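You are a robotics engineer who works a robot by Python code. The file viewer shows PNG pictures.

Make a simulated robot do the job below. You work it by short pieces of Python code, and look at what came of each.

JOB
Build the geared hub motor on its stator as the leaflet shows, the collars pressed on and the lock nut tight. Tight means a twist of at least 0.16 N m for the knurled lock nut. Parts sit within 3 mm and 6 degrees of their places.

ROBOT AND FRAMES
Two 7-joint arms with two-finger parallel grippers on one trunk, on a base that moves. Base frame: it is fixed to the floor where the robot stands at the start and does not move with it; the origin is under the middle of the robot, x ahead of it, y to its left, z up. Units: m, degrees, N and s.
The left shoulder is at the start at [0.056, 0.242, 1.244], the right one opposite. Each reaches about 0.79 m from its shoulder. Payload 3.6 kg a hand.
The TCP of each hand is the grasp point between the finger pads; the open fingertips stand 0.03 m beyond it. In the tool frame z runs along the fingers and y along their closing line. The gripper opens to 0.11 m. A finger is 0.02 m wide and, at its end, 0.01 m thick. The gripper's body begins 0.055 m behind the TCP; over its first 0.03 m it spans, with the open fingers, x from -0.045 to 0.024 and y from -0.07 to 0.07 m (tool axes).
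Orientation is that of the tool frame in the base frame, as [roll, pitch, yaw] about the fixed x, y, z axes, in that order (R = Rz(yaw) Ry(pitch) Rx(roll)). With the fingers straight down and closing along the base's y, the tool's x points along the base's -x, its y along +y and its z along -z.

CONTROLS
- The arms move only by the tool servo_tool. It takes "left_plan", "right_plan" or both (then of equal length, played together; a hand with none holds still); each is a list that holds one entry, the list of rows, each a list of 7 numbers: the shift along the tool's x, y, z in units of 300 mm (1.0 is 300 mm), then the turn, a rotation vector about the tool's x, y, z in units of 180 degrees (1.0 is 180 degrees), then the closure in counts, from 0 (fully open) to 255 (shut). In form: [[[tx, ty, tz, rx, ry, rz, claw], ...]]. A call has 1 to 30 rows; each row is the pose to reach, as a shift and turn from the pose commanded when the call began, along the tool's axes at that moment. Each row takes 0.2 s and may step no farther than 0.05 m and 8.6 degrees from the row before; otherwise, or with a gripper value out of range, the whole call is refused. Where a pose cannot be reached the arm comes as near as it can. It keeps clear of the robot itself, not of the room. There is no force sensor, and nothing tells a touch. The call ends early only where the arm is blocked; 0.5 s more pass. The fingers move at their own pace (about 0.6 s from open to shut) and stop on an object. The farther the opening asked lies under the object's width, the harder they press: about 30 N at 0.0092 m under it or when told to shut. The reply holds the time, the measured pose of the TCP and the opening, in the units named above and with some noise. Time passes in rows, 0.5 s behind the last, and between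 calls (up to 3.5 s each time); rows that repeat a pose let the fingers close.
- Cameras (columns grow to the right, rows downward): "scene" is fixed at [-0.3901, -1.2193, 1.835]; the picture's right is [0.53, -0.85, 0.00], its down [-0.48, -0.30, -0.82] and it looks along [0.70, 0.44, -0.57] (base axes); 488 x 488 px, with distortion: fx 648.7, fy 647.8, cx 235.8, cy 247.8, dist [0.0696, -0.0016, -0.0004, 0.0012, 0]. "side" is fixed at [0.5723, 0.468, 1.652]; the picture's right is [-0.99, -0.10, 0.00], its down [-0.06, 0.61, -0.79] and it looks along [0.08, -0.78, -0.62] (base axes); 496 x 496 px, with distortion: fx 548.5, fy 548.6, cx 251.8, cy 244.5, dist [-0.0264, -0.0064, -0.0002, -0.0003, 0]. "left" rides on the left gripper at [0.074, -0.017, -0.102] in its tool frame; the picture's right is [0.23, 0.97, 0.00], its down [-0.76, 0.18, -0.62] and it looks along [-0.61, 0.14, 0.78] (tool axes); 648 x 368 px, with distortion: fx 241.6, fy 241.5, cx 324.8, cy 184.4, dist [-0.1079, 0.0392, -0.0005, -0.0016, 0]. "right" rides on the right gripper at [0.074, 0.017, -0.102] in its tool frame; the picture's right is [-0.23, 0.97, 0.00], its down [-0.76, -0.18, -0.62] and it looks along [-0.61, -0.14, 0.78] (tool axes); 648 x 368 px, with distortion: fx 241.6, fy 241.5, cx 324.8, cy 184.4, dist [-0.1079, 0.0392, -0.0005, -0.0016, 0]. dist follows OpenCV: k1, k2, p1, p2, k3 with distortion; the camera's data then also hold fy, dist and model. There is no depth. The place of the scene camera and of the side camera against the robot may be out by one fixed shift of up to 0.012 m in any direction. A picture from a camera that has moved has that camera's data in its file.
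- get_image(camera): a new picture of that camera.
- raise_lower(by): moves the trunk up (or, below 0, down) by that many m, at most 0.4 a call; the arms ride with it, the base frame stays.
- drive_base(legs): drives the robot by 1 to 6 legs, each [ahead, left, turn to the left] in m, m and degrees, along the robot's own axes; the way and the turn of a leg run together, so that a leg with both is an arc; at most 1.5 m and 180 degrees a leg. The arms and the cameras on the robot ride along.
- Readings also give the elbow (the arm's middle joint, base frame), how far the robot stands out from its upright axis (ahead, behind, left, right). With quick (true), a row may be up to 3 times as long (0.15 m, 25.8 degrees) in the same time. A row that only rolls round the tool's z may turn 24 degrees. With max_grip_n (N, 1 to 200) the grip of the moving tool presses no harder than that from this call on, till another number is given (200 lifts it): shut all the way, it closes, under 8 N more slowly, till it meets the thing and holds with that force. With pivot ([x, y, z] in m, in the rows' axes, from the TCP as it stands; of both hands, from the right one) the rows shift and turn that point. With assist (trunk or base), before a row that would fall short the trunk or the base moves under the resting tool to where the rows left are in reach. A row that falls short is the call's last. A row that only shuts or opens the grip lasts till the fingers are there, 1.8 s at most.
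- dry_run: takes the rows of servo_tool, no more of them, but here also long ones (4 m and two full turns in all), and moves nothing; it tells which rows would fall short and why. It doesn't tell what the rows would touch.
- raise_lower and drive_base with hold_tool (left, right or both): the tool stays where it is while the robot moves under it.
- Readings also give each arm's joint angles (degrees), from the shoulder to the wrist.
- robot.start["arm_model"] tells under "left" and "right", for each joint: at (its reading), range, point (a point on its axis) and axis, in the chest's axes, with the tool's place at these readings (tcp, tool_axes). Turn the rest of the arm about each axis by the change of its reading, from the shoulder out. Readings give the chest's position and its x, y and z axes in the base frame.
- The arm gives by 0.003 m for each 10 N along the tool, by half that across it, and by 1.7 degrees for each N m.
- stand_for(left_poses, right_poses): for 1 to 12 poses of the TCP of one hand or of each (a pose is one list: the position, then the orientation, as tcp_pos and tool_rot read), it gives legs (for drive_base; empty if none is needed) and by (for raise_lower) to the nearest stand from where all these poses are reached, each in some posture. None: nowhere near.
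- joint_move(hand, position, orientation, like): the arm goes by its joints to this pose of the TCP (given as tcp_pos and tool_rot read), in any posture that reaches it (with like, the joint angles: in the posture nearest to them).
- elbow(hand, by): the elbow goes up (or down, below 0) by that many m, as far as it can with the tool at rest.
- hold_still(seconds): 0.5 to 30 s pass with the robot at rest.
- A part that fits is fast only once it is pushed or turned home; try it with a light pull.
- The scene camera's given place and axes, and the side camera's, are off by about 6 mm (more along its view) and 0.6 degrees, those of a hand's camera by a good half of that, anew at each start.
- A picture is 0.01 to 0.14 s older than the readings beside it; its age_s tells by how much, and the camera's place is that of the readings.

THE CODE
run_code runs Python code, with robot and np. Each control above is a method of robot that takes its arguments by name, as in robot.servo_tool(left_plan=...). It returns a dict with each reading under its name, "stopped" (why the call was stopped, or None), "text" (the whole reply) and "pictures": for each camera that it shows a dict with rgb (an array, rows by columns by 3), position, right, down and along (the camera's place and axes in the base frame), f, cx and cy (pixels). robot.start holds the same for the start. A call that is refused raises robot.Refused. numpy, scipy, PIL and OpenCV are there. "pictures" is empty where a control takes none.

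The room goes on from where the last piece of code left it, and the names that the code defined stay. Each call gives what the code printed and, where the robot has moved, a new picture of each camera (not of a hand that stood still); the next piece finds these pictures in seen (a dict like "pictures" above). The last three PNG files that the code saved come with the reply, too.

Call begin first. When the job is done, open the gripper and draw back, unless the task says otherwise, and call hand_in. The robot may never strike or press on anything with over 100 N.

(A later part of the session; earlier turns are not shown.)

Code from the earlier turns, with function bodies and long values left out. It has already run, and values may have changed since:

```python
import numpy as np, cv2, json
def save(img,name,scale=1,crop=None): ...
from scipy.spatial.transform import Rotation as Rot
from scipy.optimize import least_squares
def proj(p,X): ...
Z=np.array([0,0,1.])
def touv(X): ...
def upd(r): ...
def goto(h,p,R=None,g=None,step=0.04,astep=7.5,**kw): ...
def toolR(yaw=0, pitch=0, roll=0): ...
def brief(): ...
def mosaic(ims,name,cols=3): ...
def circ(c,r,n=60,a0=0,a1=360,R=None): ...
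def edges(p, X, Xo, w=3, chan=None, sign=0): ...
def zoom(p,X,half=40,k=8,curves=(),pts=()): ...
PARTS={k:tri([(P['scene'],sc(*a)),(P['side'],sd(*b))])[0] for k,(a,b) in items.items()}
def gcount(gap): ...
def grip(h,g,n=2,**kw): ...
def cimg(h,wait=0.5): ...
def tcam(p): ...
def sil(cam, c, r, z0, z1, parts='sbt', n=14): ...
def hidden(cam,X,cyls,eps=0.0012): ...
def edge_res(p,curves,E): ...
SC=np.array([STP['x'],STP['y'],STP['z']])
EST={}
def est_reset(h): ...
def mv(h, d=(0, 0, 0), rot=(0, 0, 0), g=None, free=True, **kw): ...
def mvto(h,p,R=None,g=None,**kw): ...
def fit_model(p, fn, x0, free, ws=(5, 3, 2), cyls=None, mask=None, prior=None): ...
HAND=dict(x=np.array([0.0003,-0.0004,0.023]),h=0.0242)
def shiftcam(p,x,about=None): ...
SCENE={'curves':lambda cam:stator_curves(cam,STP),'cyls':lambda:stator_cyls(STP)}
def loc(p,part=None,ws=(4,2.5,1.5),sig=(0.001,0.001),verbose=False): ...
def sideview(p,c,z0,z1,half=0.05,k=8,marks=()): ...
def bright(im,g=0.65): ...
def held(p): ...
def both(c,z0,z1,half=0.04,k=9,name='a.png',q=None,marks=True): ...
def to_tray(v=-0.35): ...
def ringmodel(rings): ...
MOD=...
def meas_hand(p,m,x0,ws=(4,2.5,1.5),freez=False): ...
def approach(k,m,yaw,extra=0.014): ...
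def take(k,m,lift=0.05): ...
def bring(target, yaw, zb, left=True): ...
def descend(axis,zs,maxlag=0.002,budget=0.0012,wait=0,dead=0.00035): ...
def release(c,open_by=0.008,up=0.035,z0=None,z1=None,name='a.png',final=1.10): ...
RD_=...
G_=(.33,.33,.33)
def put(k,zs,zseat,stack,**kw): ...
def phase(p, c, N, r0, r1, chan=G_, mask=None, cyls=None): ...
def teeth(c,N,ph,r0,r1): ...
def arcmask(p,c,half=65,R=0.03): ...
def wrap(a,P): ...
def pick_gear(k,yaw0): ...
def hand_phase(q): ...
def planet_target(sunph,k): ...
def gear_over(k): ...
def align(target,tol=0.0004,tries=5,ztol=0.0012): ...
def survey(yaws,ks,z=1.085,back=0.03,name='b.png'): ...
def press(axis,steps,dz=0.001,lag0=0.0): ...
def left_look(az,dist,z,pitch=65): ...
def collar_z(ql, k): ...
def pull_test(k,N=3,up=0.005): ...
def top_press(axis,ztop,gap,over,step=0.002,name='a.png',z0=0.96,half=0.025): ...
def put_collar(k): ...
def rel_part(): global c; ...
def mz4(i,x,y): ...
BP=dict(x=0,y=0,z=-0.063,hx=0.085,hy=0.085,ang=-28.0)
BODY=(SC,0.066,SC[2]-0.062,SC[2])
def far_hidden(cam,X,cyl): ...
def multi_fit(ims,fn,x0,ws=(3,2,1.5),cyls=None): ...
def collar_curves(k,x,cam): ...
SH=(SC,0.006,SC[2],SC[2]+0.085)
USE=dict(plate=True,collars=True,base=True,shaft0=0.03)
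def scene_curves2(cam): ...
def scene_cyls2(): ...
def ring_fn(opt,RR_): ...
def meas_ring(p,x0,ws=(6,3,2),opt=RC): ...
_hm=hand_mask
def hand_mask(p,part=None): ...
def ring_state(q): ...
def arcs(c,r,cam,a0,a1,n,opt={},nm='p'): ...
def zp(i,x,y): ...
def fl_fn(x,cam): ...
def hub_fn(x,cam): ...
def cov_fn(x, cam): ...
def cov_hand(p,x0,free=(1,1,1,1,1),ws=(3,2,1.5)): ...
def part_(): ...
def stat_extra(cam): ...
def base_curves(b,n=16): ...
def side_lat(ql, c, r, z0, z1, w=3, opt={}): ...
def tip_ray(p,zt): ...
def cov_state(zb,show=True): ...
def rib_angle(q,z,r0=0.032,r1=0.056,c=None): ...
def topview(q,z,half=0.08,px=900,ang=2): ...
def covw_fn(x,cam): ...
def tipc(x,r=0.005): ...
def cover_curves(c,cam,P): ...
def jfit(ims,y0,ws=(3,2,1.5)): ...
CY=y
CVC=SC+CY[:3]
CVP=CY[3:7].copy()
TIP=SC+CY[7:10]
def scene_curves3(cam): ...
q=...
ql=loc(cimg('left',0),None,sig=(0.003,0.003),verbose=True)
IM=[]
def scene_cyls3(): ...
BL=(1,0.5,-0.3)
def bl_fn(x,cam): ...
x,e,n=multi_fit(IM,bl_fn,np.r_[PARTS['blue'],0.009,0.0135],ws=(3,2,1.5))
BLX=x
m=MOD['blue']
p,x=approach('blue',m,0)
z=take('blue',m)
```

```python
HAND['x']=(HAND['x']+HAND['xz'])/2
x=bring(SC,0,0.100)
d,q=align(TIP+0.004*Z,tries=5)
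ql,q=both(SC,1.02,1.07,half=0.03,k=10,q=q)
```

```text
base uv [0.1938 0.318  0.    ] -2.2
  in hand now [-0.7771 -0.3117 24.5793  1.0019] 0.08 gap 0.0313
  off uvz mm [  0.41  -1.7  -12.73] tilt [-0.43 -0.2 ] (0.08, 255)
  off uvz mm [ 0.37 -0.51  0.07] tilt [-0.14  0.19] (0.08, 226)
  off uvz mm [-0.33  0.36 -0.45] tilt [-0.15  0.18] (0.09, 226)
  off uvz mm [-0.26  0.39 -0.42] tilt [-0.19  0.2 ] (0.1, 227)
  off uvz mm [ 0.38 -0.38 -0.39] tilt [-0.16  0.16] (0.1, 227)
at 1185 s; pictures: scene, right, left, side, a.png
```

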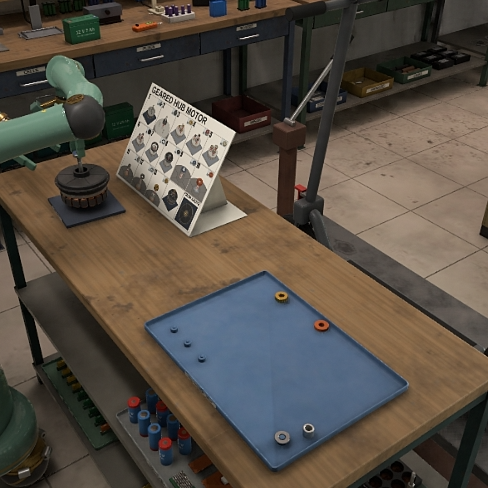

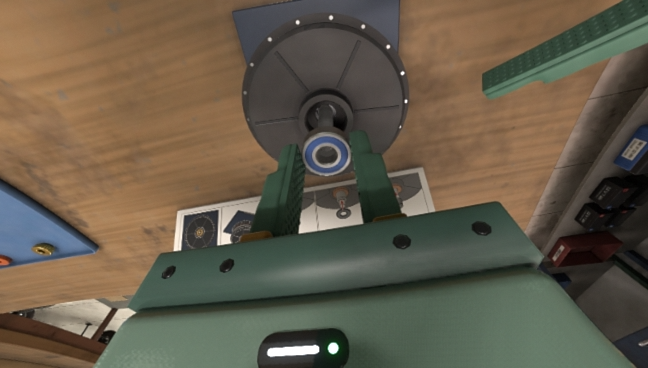

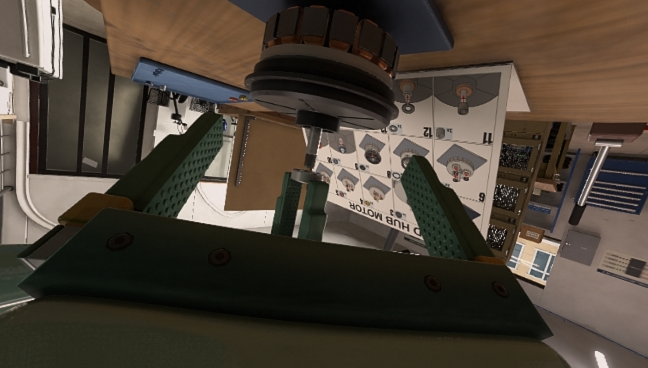

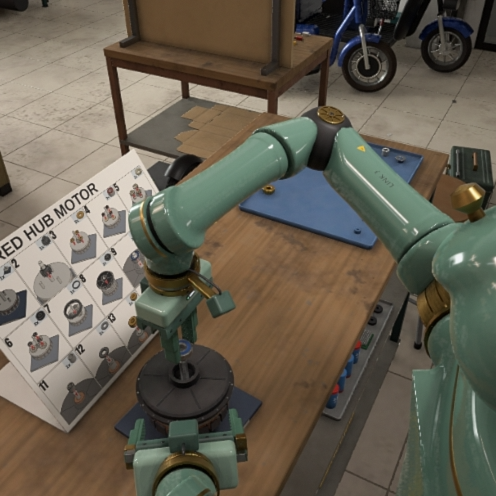

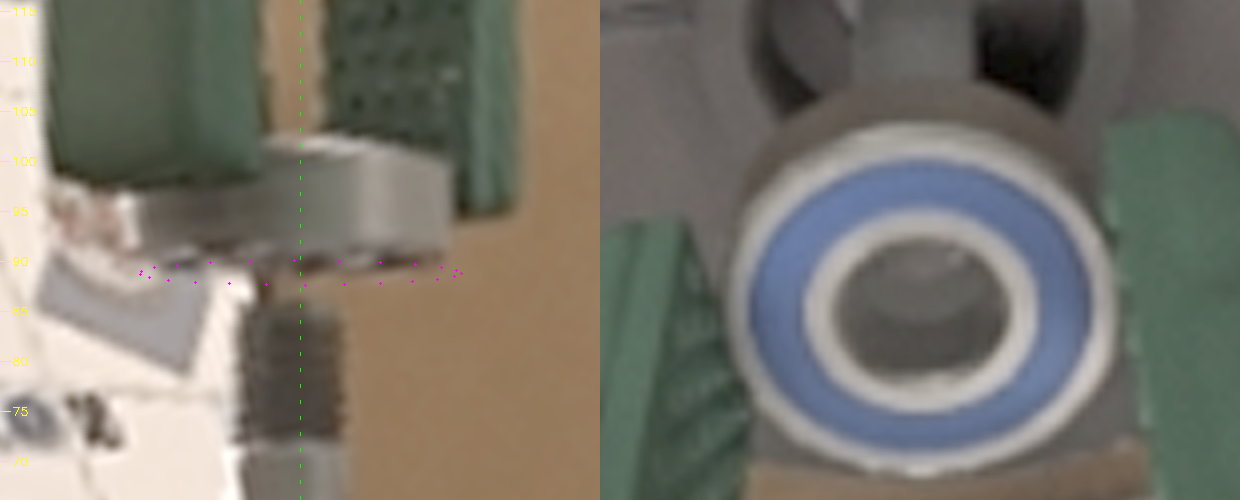

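```python
USE['tip']=False; USE['shaft0']=0.07
lag,q=descend(TIP,[0.0855,0.083,0.0805,0.077,0.072,0.068,0.060,0.052,0.047],budget=0.001)
ql,q=both(SC,0.985,1.045,half=0.03,k=10,q=q)
```

```text
z 85.5 seen 85.2 lag -0.3 off [-0.21  0.11] gap 0.0313 (0.09, 226) in hand [-0.1 -0. ] 1.001 0.08
  z 83.0 seen 82.0 lag -1.0 off [0.11 0.31] gap 0.0313 (0.1, 225) in hand [-0.1  0. ] 1.001 0.08
  z 80.5 seen 79.4 lag -1.1 off [-0.13 -0.04] gap 0.0313 (0.1, 231) in hand [-0.1  0. ] 1.000 0.07
  z 77.0 seen 76.1 lag -0.9 off [ 0.09 -0.58] gap 0.0313 (0.1, 227) in hand [-0.1  0. ] 1.000 0.08
  z 72.0 seen 71.1 lag -0.9 off [0.08 0.34] gap 0.0313 (0.11, 221) in hand [-0.1  0. ] 1.000 0.07
  z 68.0 seen 66.9 lag -1.1 off [0.55 0.38] gap 0.0313 (0.12, 211) in hand [-0.1  0. ] 0.999 0.09
  z 60.0 seen 58.9 lag -1.1 off [-0.07  0.15] gap 0.0313 (0.12, 196) in hand [-0.1 -0. ] 1.001 0.10
  z 52.0 seen 50.7 lag -1.3 off [-0.05  0.1 ] gap 0.0313 (0.11, 187) in hand [-0.1 -0. ] 1.001 0.11
  z 47.0 seen 46.1 lag -0.9 off [-0.07  0.13] gap 0.0313 (0.11, 171) in hand [-0.1 -0. ] 1.001 0.10
at 1191 s; pictures: scene, right, side, a.png
```

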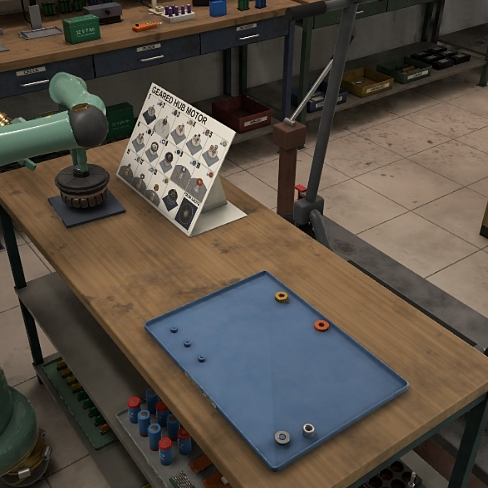

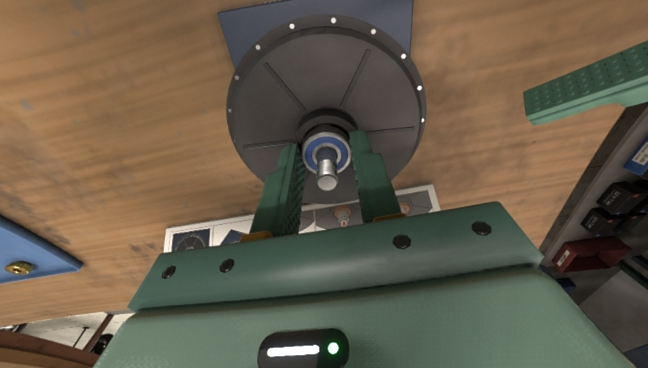

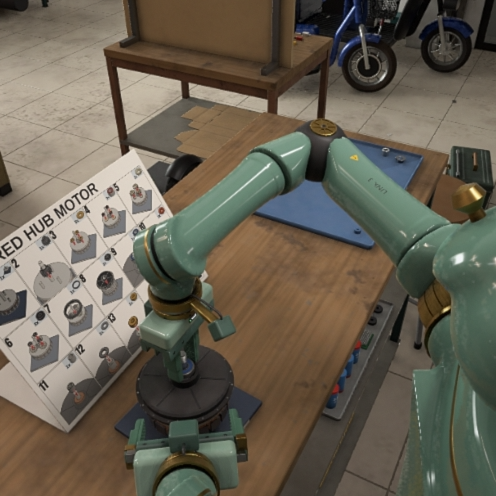

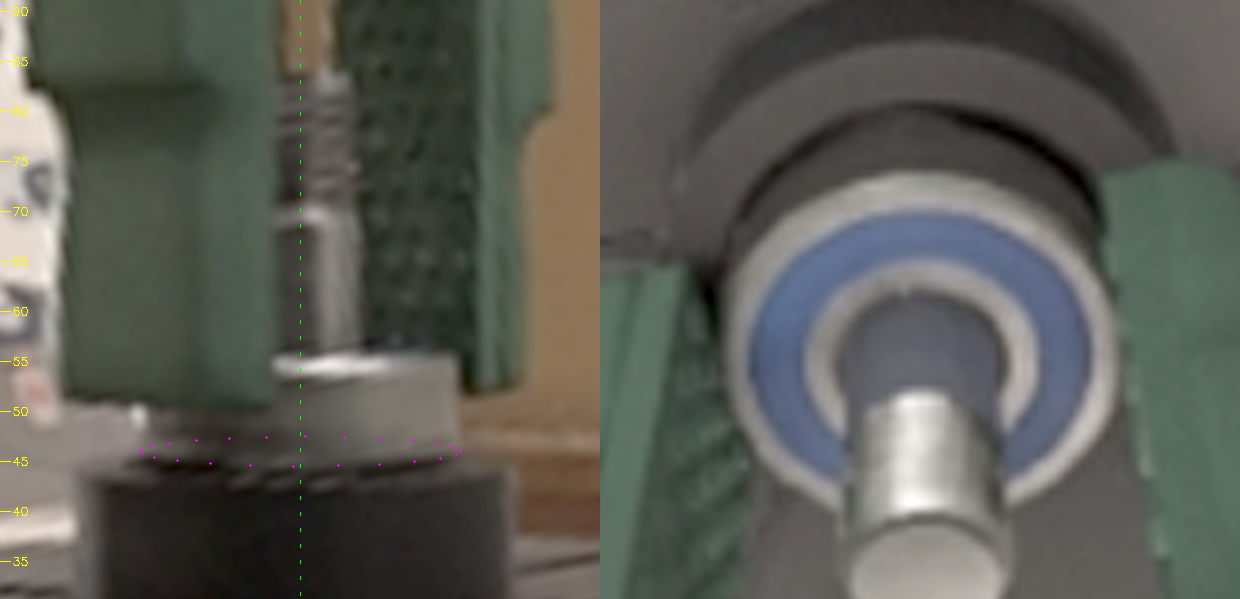

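```python
AX=(TIP+CVC)/2
lag,q=descend(AX,[0.0442,0.0425,0.041,0.0395],budget=0.0006,maxlag=0.0015,dead=0.00025)
ql,q=both(SC,0.985,1.045,half=0.03,k=10,q=q)
```

```text
z 44.2 seen 44.3 lag 0.1 off [0.19 0.3 ] gap 0.0313 (0.11, 170) in hand [-0.1 -0. ] 1.000 0.10
  z 42.5 seen 42.0 lag -0.5 off [0.22 0.15] gap 0.0313 (0.13, 170) in hand [-0.1 -0. ] 1.002 0.10
  z 41.0 seen 41.5 lag 0.5 off [0.17 0.18] gap 0.0313 (0.13, 169) in hand [-0.1 -0. ] 1.001 0.10
  z 39.5 seen 39.9 lag 0.4 off [0.16 0.17] gap 0.0313 (0.15, 170) in hand [-0.1 -0. ] 1.001 0.09
at 1194 s; pictures: scene, right, side, a.png
```

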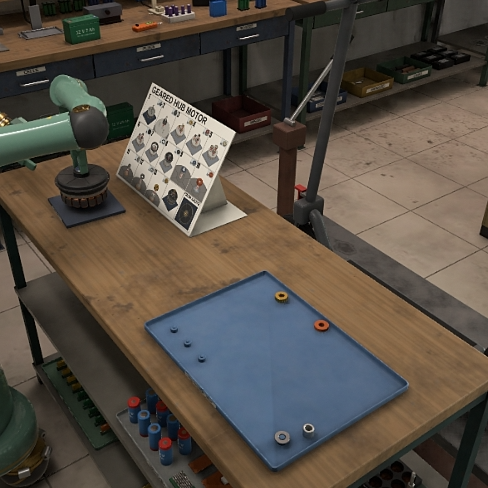

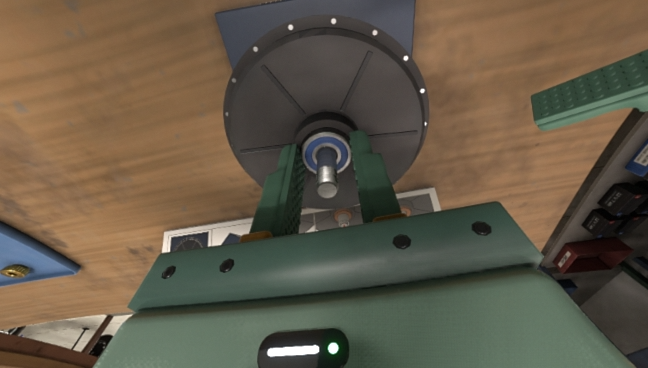

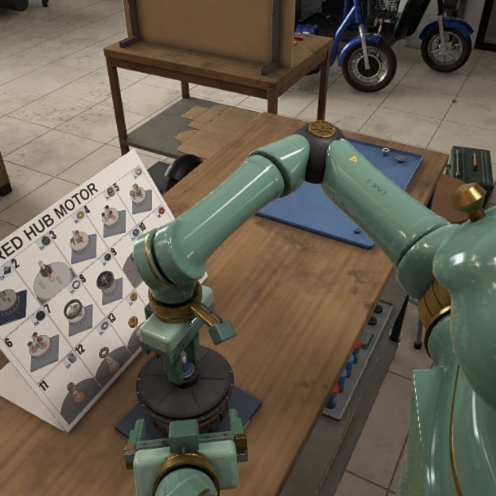

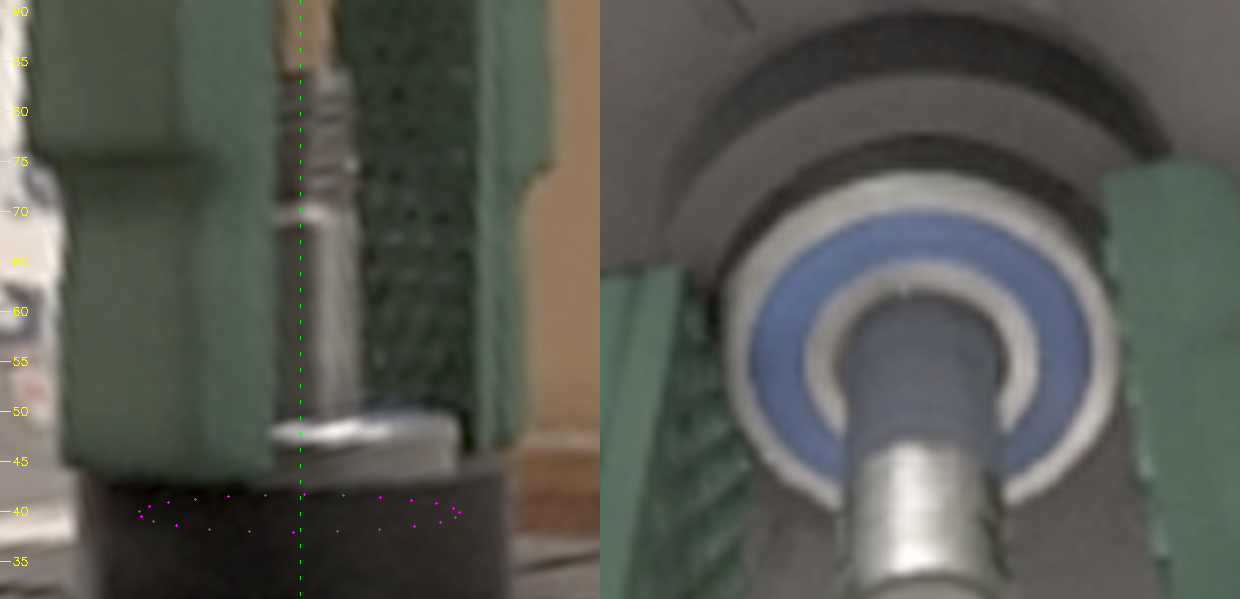

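```python
grip('right',gcount(0.040)); upd(robot.hold_still(seconds=0.8))
mv('right',(0,0,0.010),step=0.005)
def shaft_part_z(q,m,z0,ws=(4,2.5,1.5),arc=None):
    fn=lambda x,cam:m['fn'](np.r_[SC[:2]+x[:2],SC[2]+x[2],1.0],cam)
    x,e,n=fit_model(q,fn,[0,0,z0],[0,0,1],ws=ws,mask=_hm(q),cyls={'S':SH,'hubwall':(SC+[9,0,0],0.001,0,0.1)}); return x[2],e,n
q=loc(cimg('right'),None,verbose=True); print('bearing top',shaft_part_z(q,MOD['blue'],0.040))
z,_,_=shaft_part_z(q,MOD['blue'],0.040)
ql=loc(cimg('left',0),None,sig=(0.003,0.003))
a=bright(sideview(ql,SC,0.985,1.045,0.03,10)); b=bright(zoom(q,SC+0.045*Z,(37,30),10,[circ(SC+z*Z,0.0135,40),circ(SC+z*Z,0.00925,30)])); save(np.hstack([a[:598],b[:598]]),'a.png')
```

```text
loc [ 0.2418  1.1866 -0.6763 -0.5813  2.0267 -0.101 ] (0.2, 206)
bearing top (np.float64(0.040619473626633935), 0.7944947997107381, 70)
at 1197 s; pictures: scene, right, side, a.png
```

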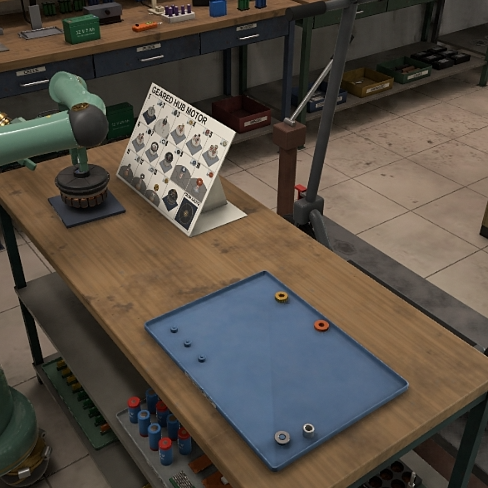

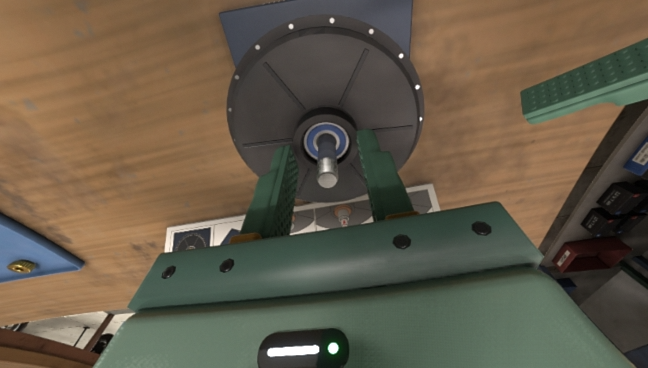

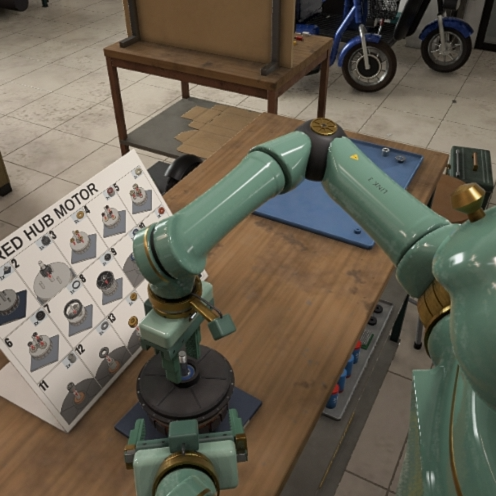

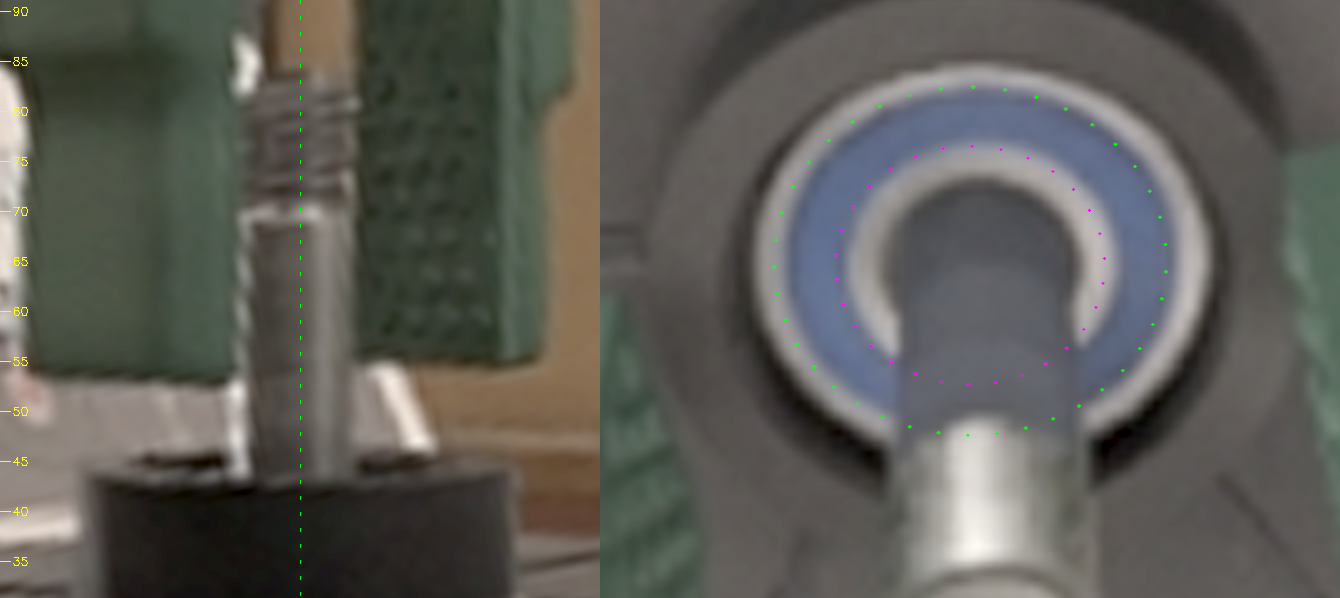

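```python
def views(yaws,z=1.075):
    if EST['right'][0][2]<z-0.003: mv('right',(0,0,z-EST['right'][0][2]),g=gcount(0.09))
    out=[]
    for yaw in yaws: mvto('right',np.r_[SC[:2],z],toolR(yaw,0),astep=8); out.append(cimg('right'))
    return out
IM=views((0,70,140))
def jfit2(ims,y0,extra,ws=(3,2,1.5),shaft0=0.05,cy2={}):
    # y: cover xy, then the extra model's numbers
    y=np.r_[y0,np.zeros(6*len(ims))]; ny=len(y0)
    def curves(y,cam):
        cv=cover_curves(np.r_[SC[:2]+y[:2],CVC[2]],cam,CVP)
        return [('hub',)+cv[1][1:],cv[2],tipc(TIP,CY[10])]+base_curves(BP,24)+extra(y[2:ny],cam)
    cy=dict(scene_cyls3(),**cy2)
    for w in ws:
        E=[]
        for i,p in enumerate(ims):
            c=shiftcam(p,y[ny+6*i:ny+6*i+6]); mk=_hm(p); Ei=[]
            for cu in curves(y,c['position']):
                e,n,ok,g=edges(c,cu[1],cu[2],w,**(cu[3] if len(cu)>3 else {})); ok&=~hidden(c['position'],cu[1],[v for k,v in cy.items() if k!=cu[0]])
                ok&=mk[np.clip(e[:,1].astype(int),0,367),np.clip(e[:,0].astype(int),0,647)]>0; Ei.append((e,n,ok))
            E.append(Ei)
        def res(y):
            o=[]
            for i,p in enumerate(ims):
                x=y[ny+6*i:ny+6*i+6]; c=shiftcam(p,x); e=edge_res(c,curves(y,c['position']),E[i]); o+=[np.sign(e)*np.sqrt(0.09*np.log1p(e*e/0.09))/0.4,x/0.001]
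            return np.concatenate(o)
        y=least_squares(res,y,x_scale=1e-3,max_nfev=15).x
    qs=[shiftcam(p,y[ny+6*i:ny+6*i+6]) for i,p in enumerate(ims)]
    return y[:ny],qs,[round(float(np.median(abs(edge_res(q,curves(y,q['position']),E[i])))),2) for i,q in enumerate(qs)]
def ex_blue(x,cam):
    R=Rot.from_rotvec([x[3],x[4],0]).as_matrix(); c=SC+x[:3]
    return [('hub',circ(c,r_,50,R=R),circ(c,r_+.0005,50,R=R),dict(chan=BL,sign=s)) for r_,s in((0.00925,-1),(0.0135,1))]
y,qs,es=jfit2(IM,[0,0,0,0,0.0405,0,0],ex_blue)
print('cover',touv(np.r_[y[:2],0])*1e3,'bearing',touv(y[2:5])*1e3,'tilt',np.degrees(y[5:]),es)
mosaic([bright(zoom(q,SC+0.05*Z,36,8,[np.concatenate([a[1] for a in ex_blue(y[2:],None)]),circ(np.r_[SC[:2]+y[:2],CVC[2]],0.0222,40),circ(TIP,0.005,16)])) for q in qs],'a.png',3)
```

```text
cover [ 0.0335 -0.507   0.    ] bearing [-0.1338 -0.1521 40.6661] tilt [-0.1293 -0.0872] [0.09, 0.09, 0.1]
at 1204 s; pictures: scene, right, side, a.png
```

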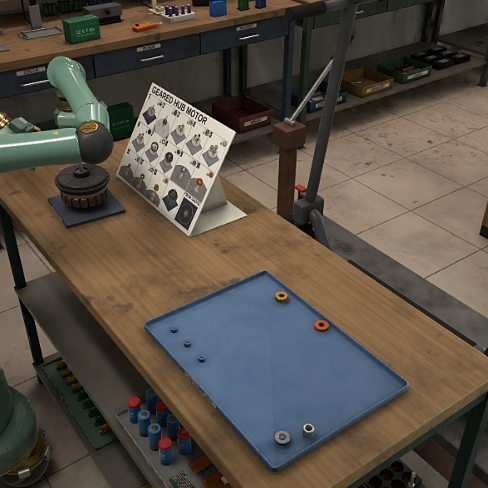

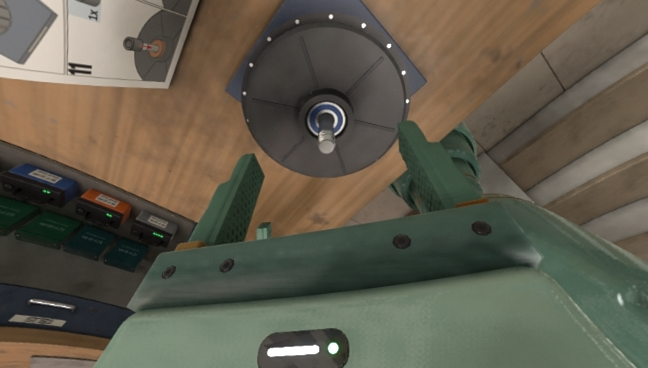

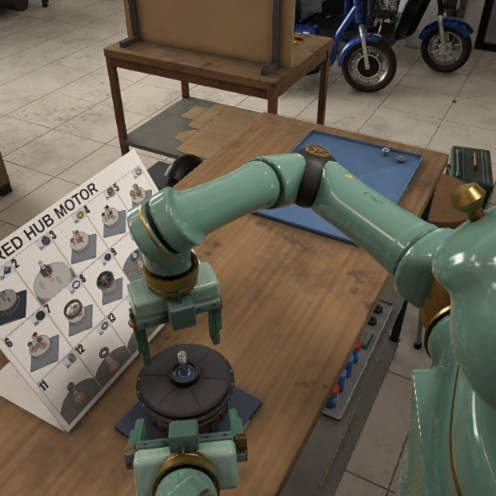

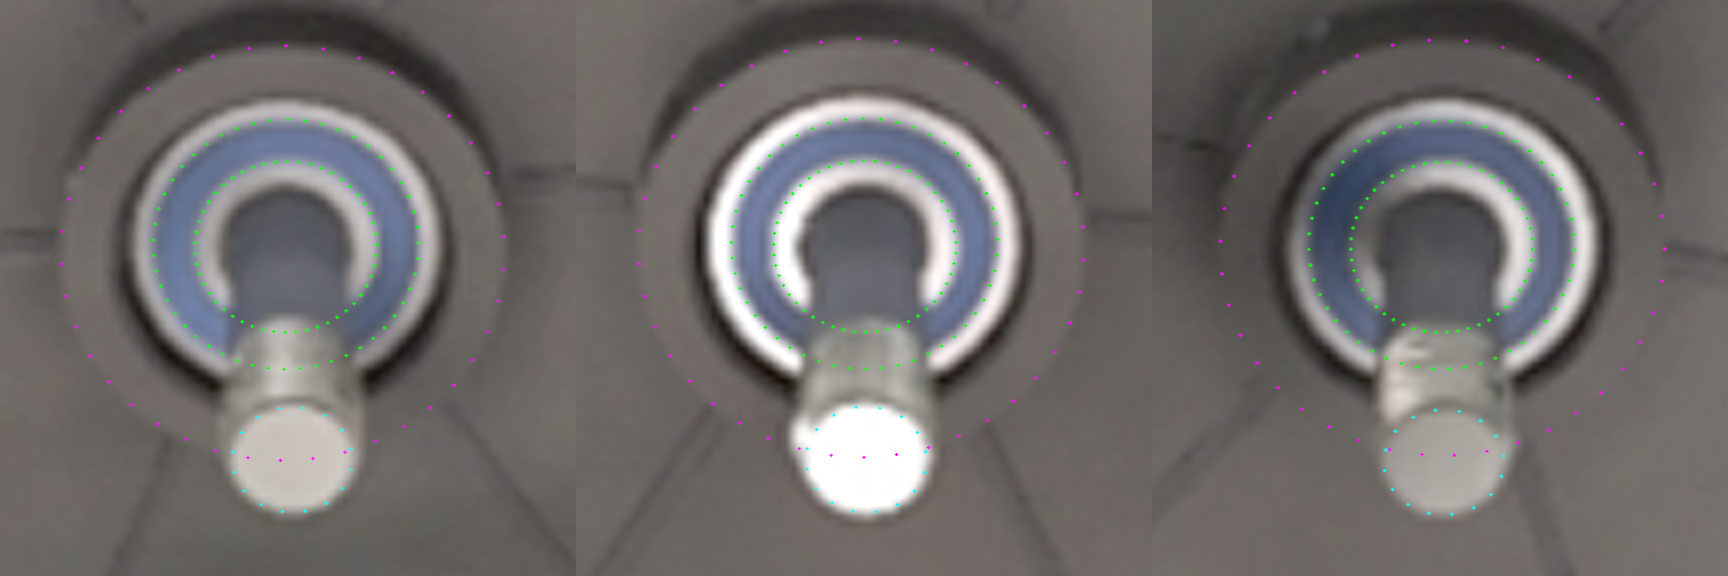

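```python
CVC=np.r_[SC[:2]+y[:2],CVC[2]]; USE.update(bore=False,tip=True,shaft0=0.07)
print('rib',rib_angle(qs[0],SC[2]+0.033)); save(topview(qs[0],SC[2]+0.033),'b.png')
mvto('right',np.r_[SC[:2],1.125],toolR(0,0),astep=8)
to_tray(-0.33)
IM=[]
for yaw in (70,0):
    goto('right',np.r_[PARTS['seal'][:2],0.99],toolR(yaw,0),g=gcount(0.06),astep=8); est_reset('right'); mv('right',(0,0,-0.04)); IM.append(cimg('right')); 
    if yaw!=0: mv('right',(0,0,0.04))
brief(); mosaic([bright(zoom(p,PARTS['seal'],35,10),0.8) for p in IM],'a.png',2)
```

```text
rib 1.75
base uv [ 0.1846 -0.3149  0.    ] -2.4
left uvz [0.5157 0.0072 1.1615] rot [-179.8, 35.0, 132.6] gap 0.1102 [111.2, 67.2, -76.1, 131.1, 123.6, -87.1, 48.2] elb [0.2154 0.2387 1.2288]
right uvz [ 0.8802 -0.5374  0.9471] rot [-179.9, -0.2, 158.2] gap 0.0599 [98.2, 48.7, -101.2, 59.2, 125.1, -96.6, 58.5] elb [ 0.6163 -0.6503  1.1853]
base [ 0.1846 -0.3147  0.    ] -2.4 chest [ 0.2341 -0.3025  1.1922] t 1224.7
at 1225 s; pictures: scene, right, left, side, b.png, a.png
```

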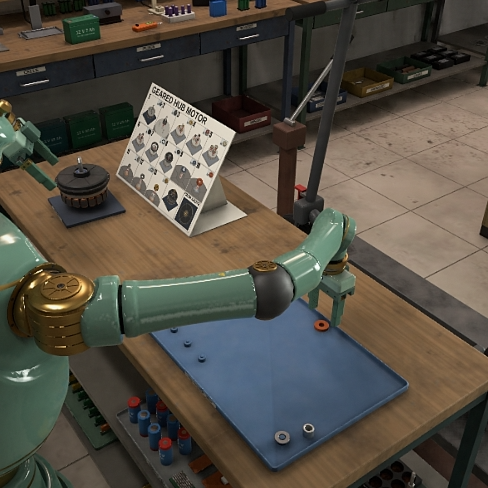

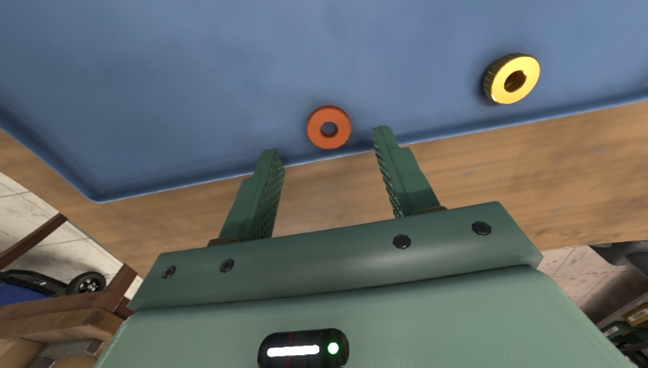

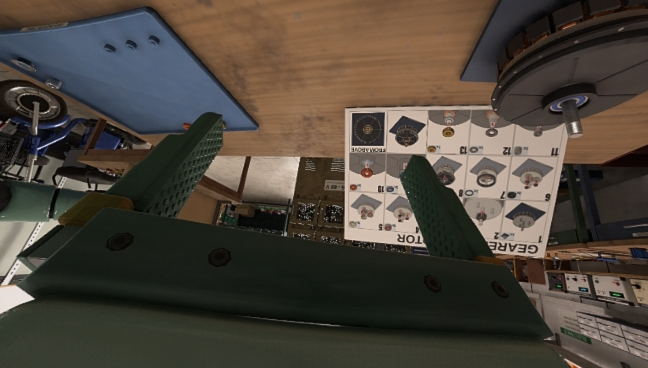

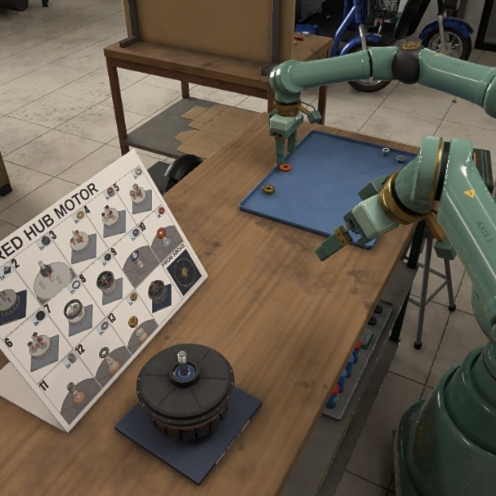

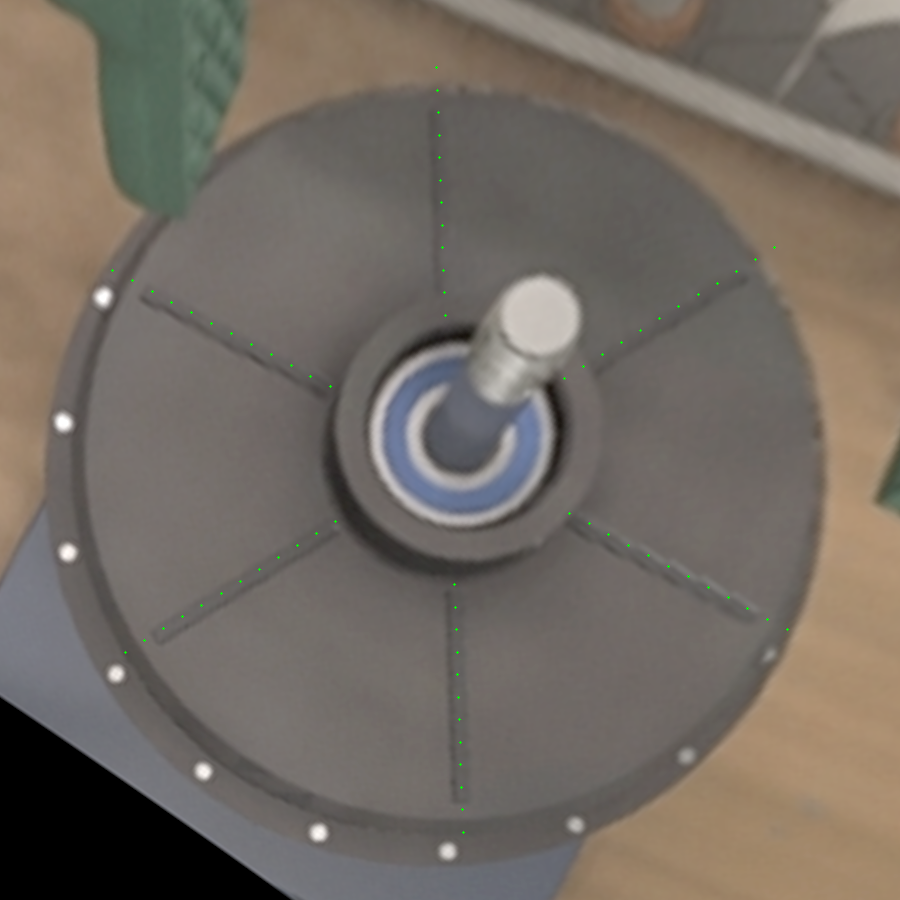

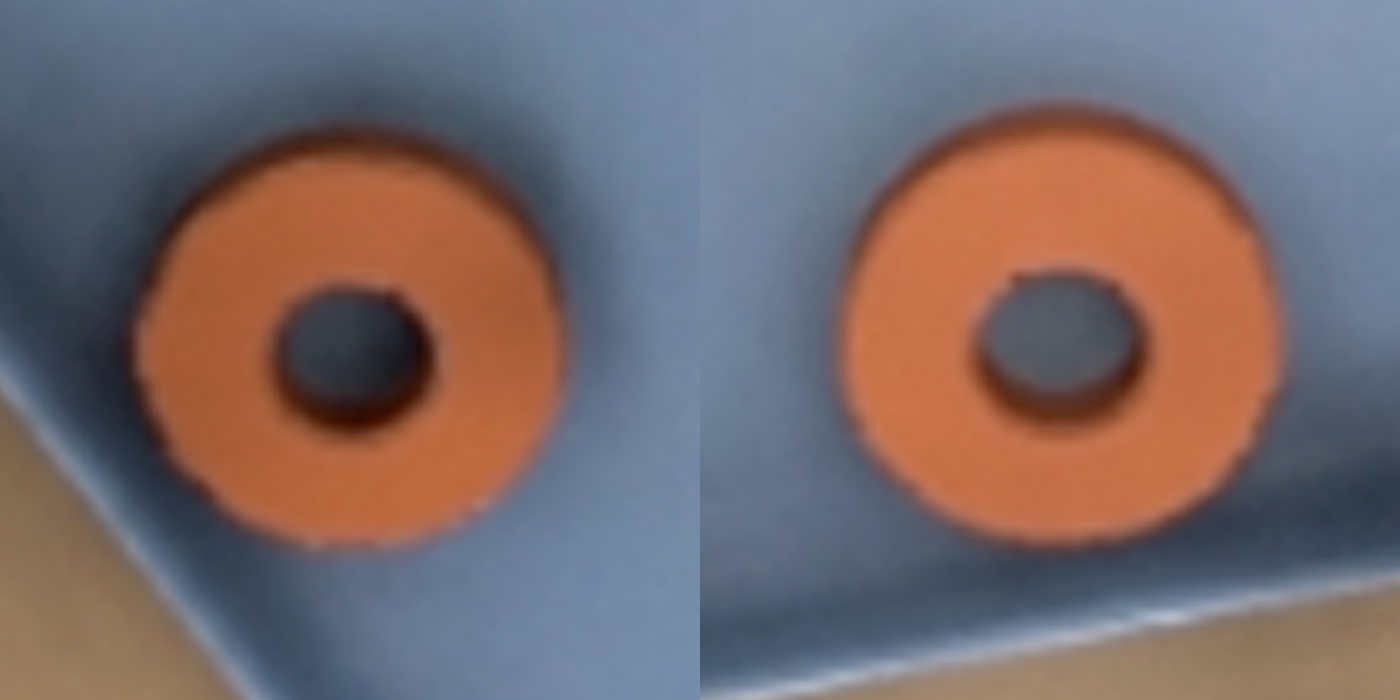

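```python
OR=(1,0,-0.6)
def se_fn(x,cam):
    c=x[:3]; return [('a',circ(c,x[3],40),circ(c,x[3]+.0005,40),dict(chan=(1,0,0),sign=1)),arcs(c,x[4],cam,95,265,40,dict(chan=OR,sign=-1)),arcs(c,x[4],cam,-60,60,30,dict(chan=(1,0.5,0),sign=-1)),arcs(c-x[5]*Z,x[4],cam,-60,60,30,dict(chan=(1,-0.5,-0.8),sign=-1))]
x,e,n=multi_fit(IM,se_fn,np.r_[PARTS['seal'],0.0064,0.016,0.006],ws=(3,2,1.5)); print(touv(x[:3]),x[3:]*1e3,e,n); SEX=x
tiles=[]
for p in IM:
    x2,e,n=fit_model(p,se_fn,x,[1,1,0,1,1,1],ws=(2,1.5)); print(touv(x2[:3]),x2[3:]*1e3,e,n); tiles.append(bright(zoom(p,x[:3],30,12,[a[1] for a in se_fn(x2,p['position'])]),0.7))
mosaic(tiles,'a.png',2)
```

```text
[ 0.8785 -0.535   0.891 ] [ 6.2982 15.9351  5.6407] 0.14140432973517586 280
[ 0.8786 -0.535   0.891 ] [ 6.2074 15.9067  5.7593] 0.12365284263208767 140
[ 0.8784 -0.535   0.891 ] [ 6.3485 15.9297  5.8728] 0.09415300260513615 140
at 1225 s; pictures: a.png
```

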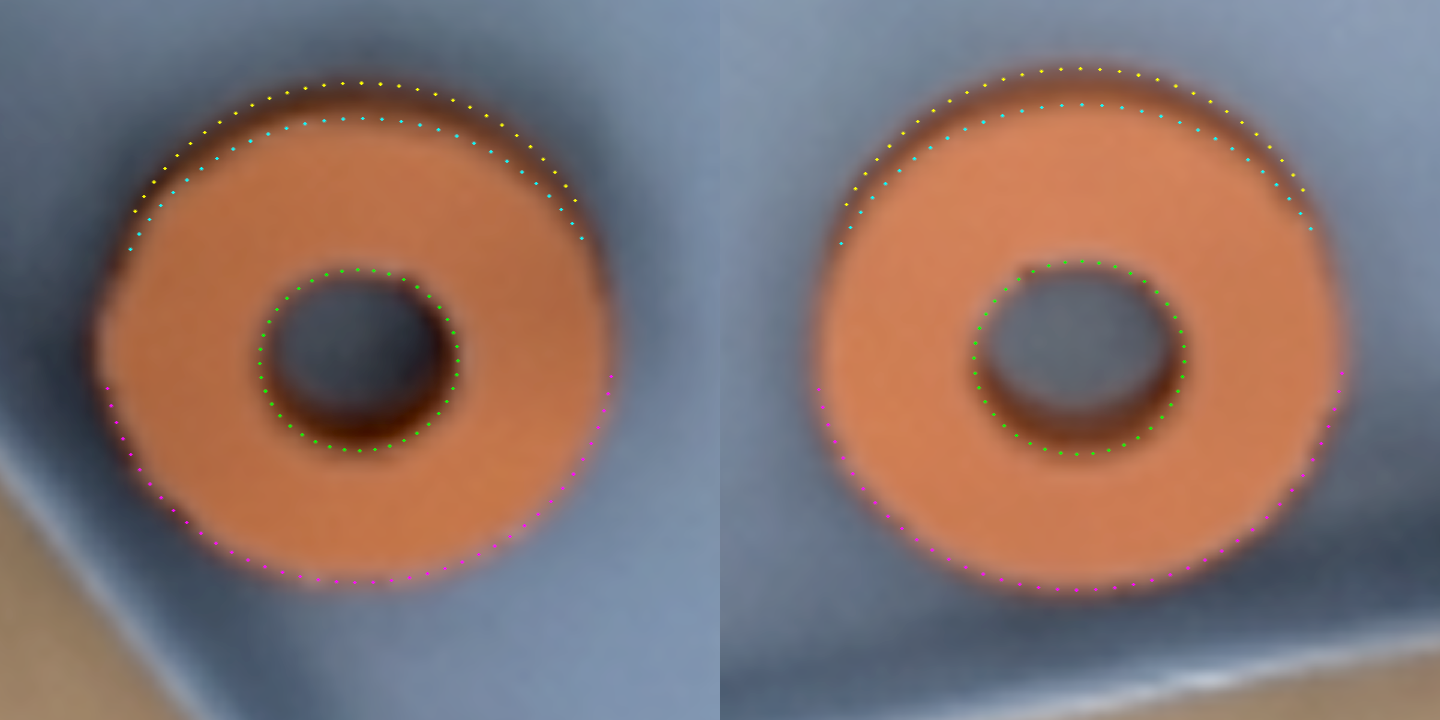

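```python
MOD['seal']=dict(fn=ringmodel([(0.0063,0,dict(chan=(1,0,0),sign=1)),(0.01593,0,dict(chan=OR,sign=-1),(95,265)),(0.01593,0,dict(chan=(1,0.5,0),sign=-1),(-60,60))]),r=0.016,h=0.0062,top=0.8907,tz=0.0257,N=15)
m=MOD['seal']; PARTS['seal'][:2]=SEX[:2]
p,x=approach('seal',m,0,extra=0.012)
z=take('seal',m); save(z,'a.png'); brief()
```

```text
part [ 0.8783 -0.5352  0.8907] scale 1.006 fit 0.1 84 off [ -0.5  -1.7 -30.9]
  part [ 0.8796 -0.5357  0.8907] scale 1.008 fit 0.11 84 off [ -0.2  -0.7 -13.4]
  part [ 0.8786 -0.5352  0.8907] scale 1.015 fit 0.15 84 off [ 1.   0.6 -0.5]
  part [ 0.8793 -0.5346  0.8907] scale 1.007 fit 0.14 84 off [-0.4 -0.4  0.6]
  gap 0.0309 0.0309 in hand [ 0.6403 -0.3503 25.4025  1.0241] 0.16 65 free z [ 2.3953  0.0184 22.4098] 0.17
left uvz [0.5157 0.0072 1.1615] rot [-180.0, 35.0, 132.5] gap 0.1102 [110.8, 67.3, -76.2, 131.2, 123.1, -86.8, 48.0] elb [0.2117 0.2387 1.2291]
right uvz [ 0.8796 -0.5358  0.9666] rot [-179.9, -0.5, 158.4] gap 0.0309 [99.5, 48.8, -100.1, 59.8, 126.2, -99.9, 60.4] elb [ 0.6161 -0.6514  1.1924]
base [ 0.1846 -0.3147  0.    ] -2.4 chest [ 0.2351 -0.3019  1.1936] t 1235.7
at 1236 s; pictures: scene, right, side, a.png
```

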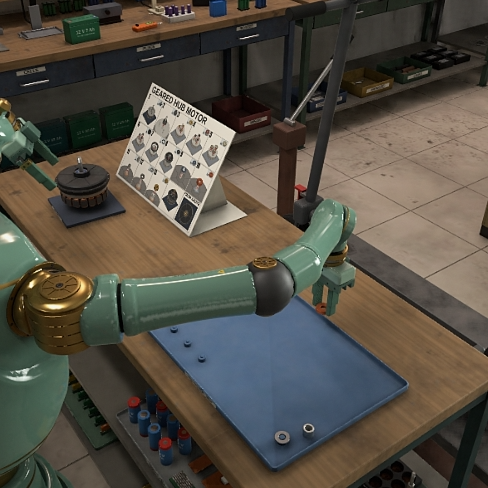

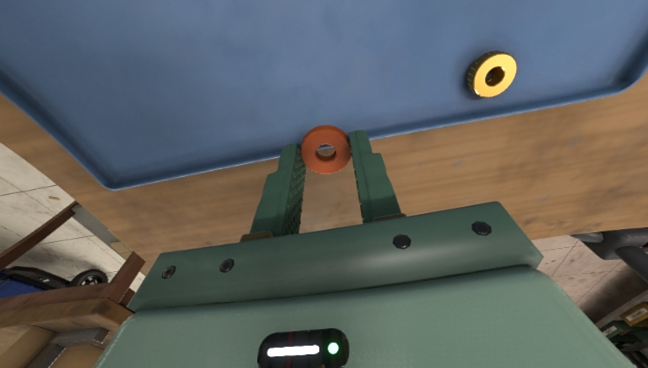

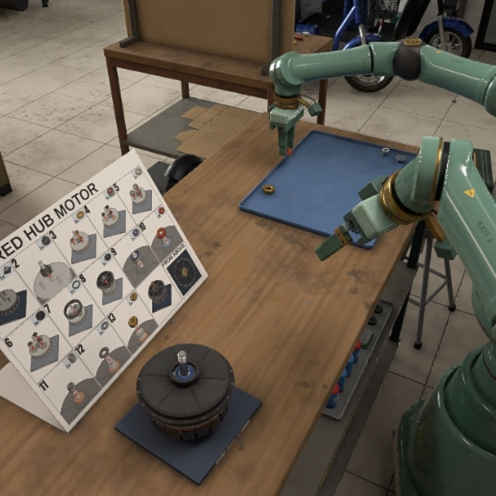

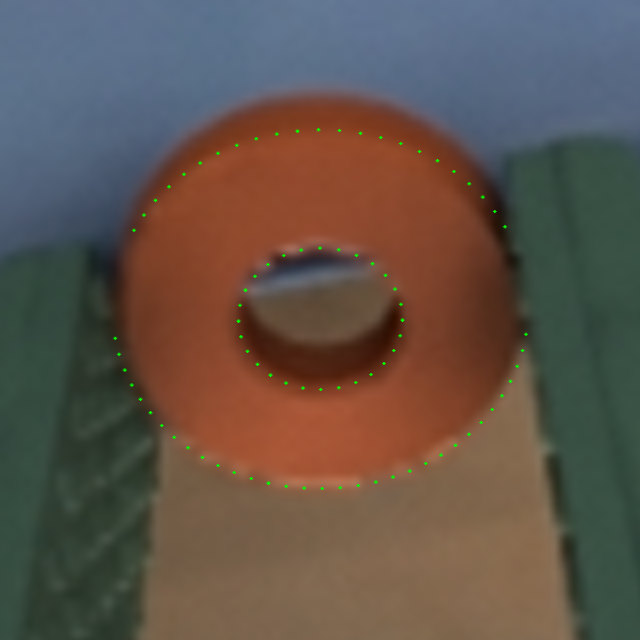

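```python
x=bring(SC,0,0.100)
p=cimg('right'); q=tcam(p)
mk=np.full((368,648),255,np.uint8); g=0.0155
for sg in(-1,1): cv2.fillConvexPoly(mk,cv2.convexHull(proj(q,[[xx,sg*yy,z] for xx in(-0.011,0.012) for yy in(g-0.0005,g+0.012) for z in(0.026,-0.02)]).round().astype(np.int32)),0)
def se_fn_t(x,cam):
    c=x[:3]; return [('a',circ(c,x[3],40),circ(c,x[3]+.0005,40),dict(chan=(1,-0.3,-0.3),sign=1)),arcs(c,x[4],cam,95,265,40,dict(chan=RD_,sign=-1)),arcs(c,x[4],cam,-60,60,30,dict(chan=(1,0.5,0),sign=-1)),arcs(c+x[5]*Z,x[4],cam,-60,60,30,dict(chan=RD_,sign=-1))]
x2,e,n=fit_model(q,se_fn_t,np.r_[HAND['x'],0.0063,0.016,0.006],[1,1,0,1,1,1],ws=(2,1.5),mask=mk); print(x2*1e3,e,n)
save(bright(zoom(q,HAND['x'],35,12,[a[1] for a in se_fn_t(x2,q['position'])])),'b.png')
d,q=align(TIP+0.005*Z,tries=3)
ql,q=both(SC,1.02,1.07,half=0.03,k=10,q=q)
```

```text
base uv [0.1981 0.3205 0.    ] -3.3
  in hand now [ 2.1409 -0.0701 25.4025  0.9968] 0.15 gap 0.031
[ 2.1471 -0.081  25.4025  6.1597 15.8667  5.8695] 0.10593661095863702 131
  off uvz mm [ 0.38 -1.14 -9.55] tilt [0.11 0.35] (0.08, 190)
  off uvz mm [ 0.45 -0.06 -0.21] tilt [-0.16 -0.08] (0.09, 196)
  off uvz mm [-0.1   0.61  0.88] tilt [-0.14 -0.11] (0.09, 192)
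at 1251 s; pictures: scene, right, left, side, b.png, a.png
```

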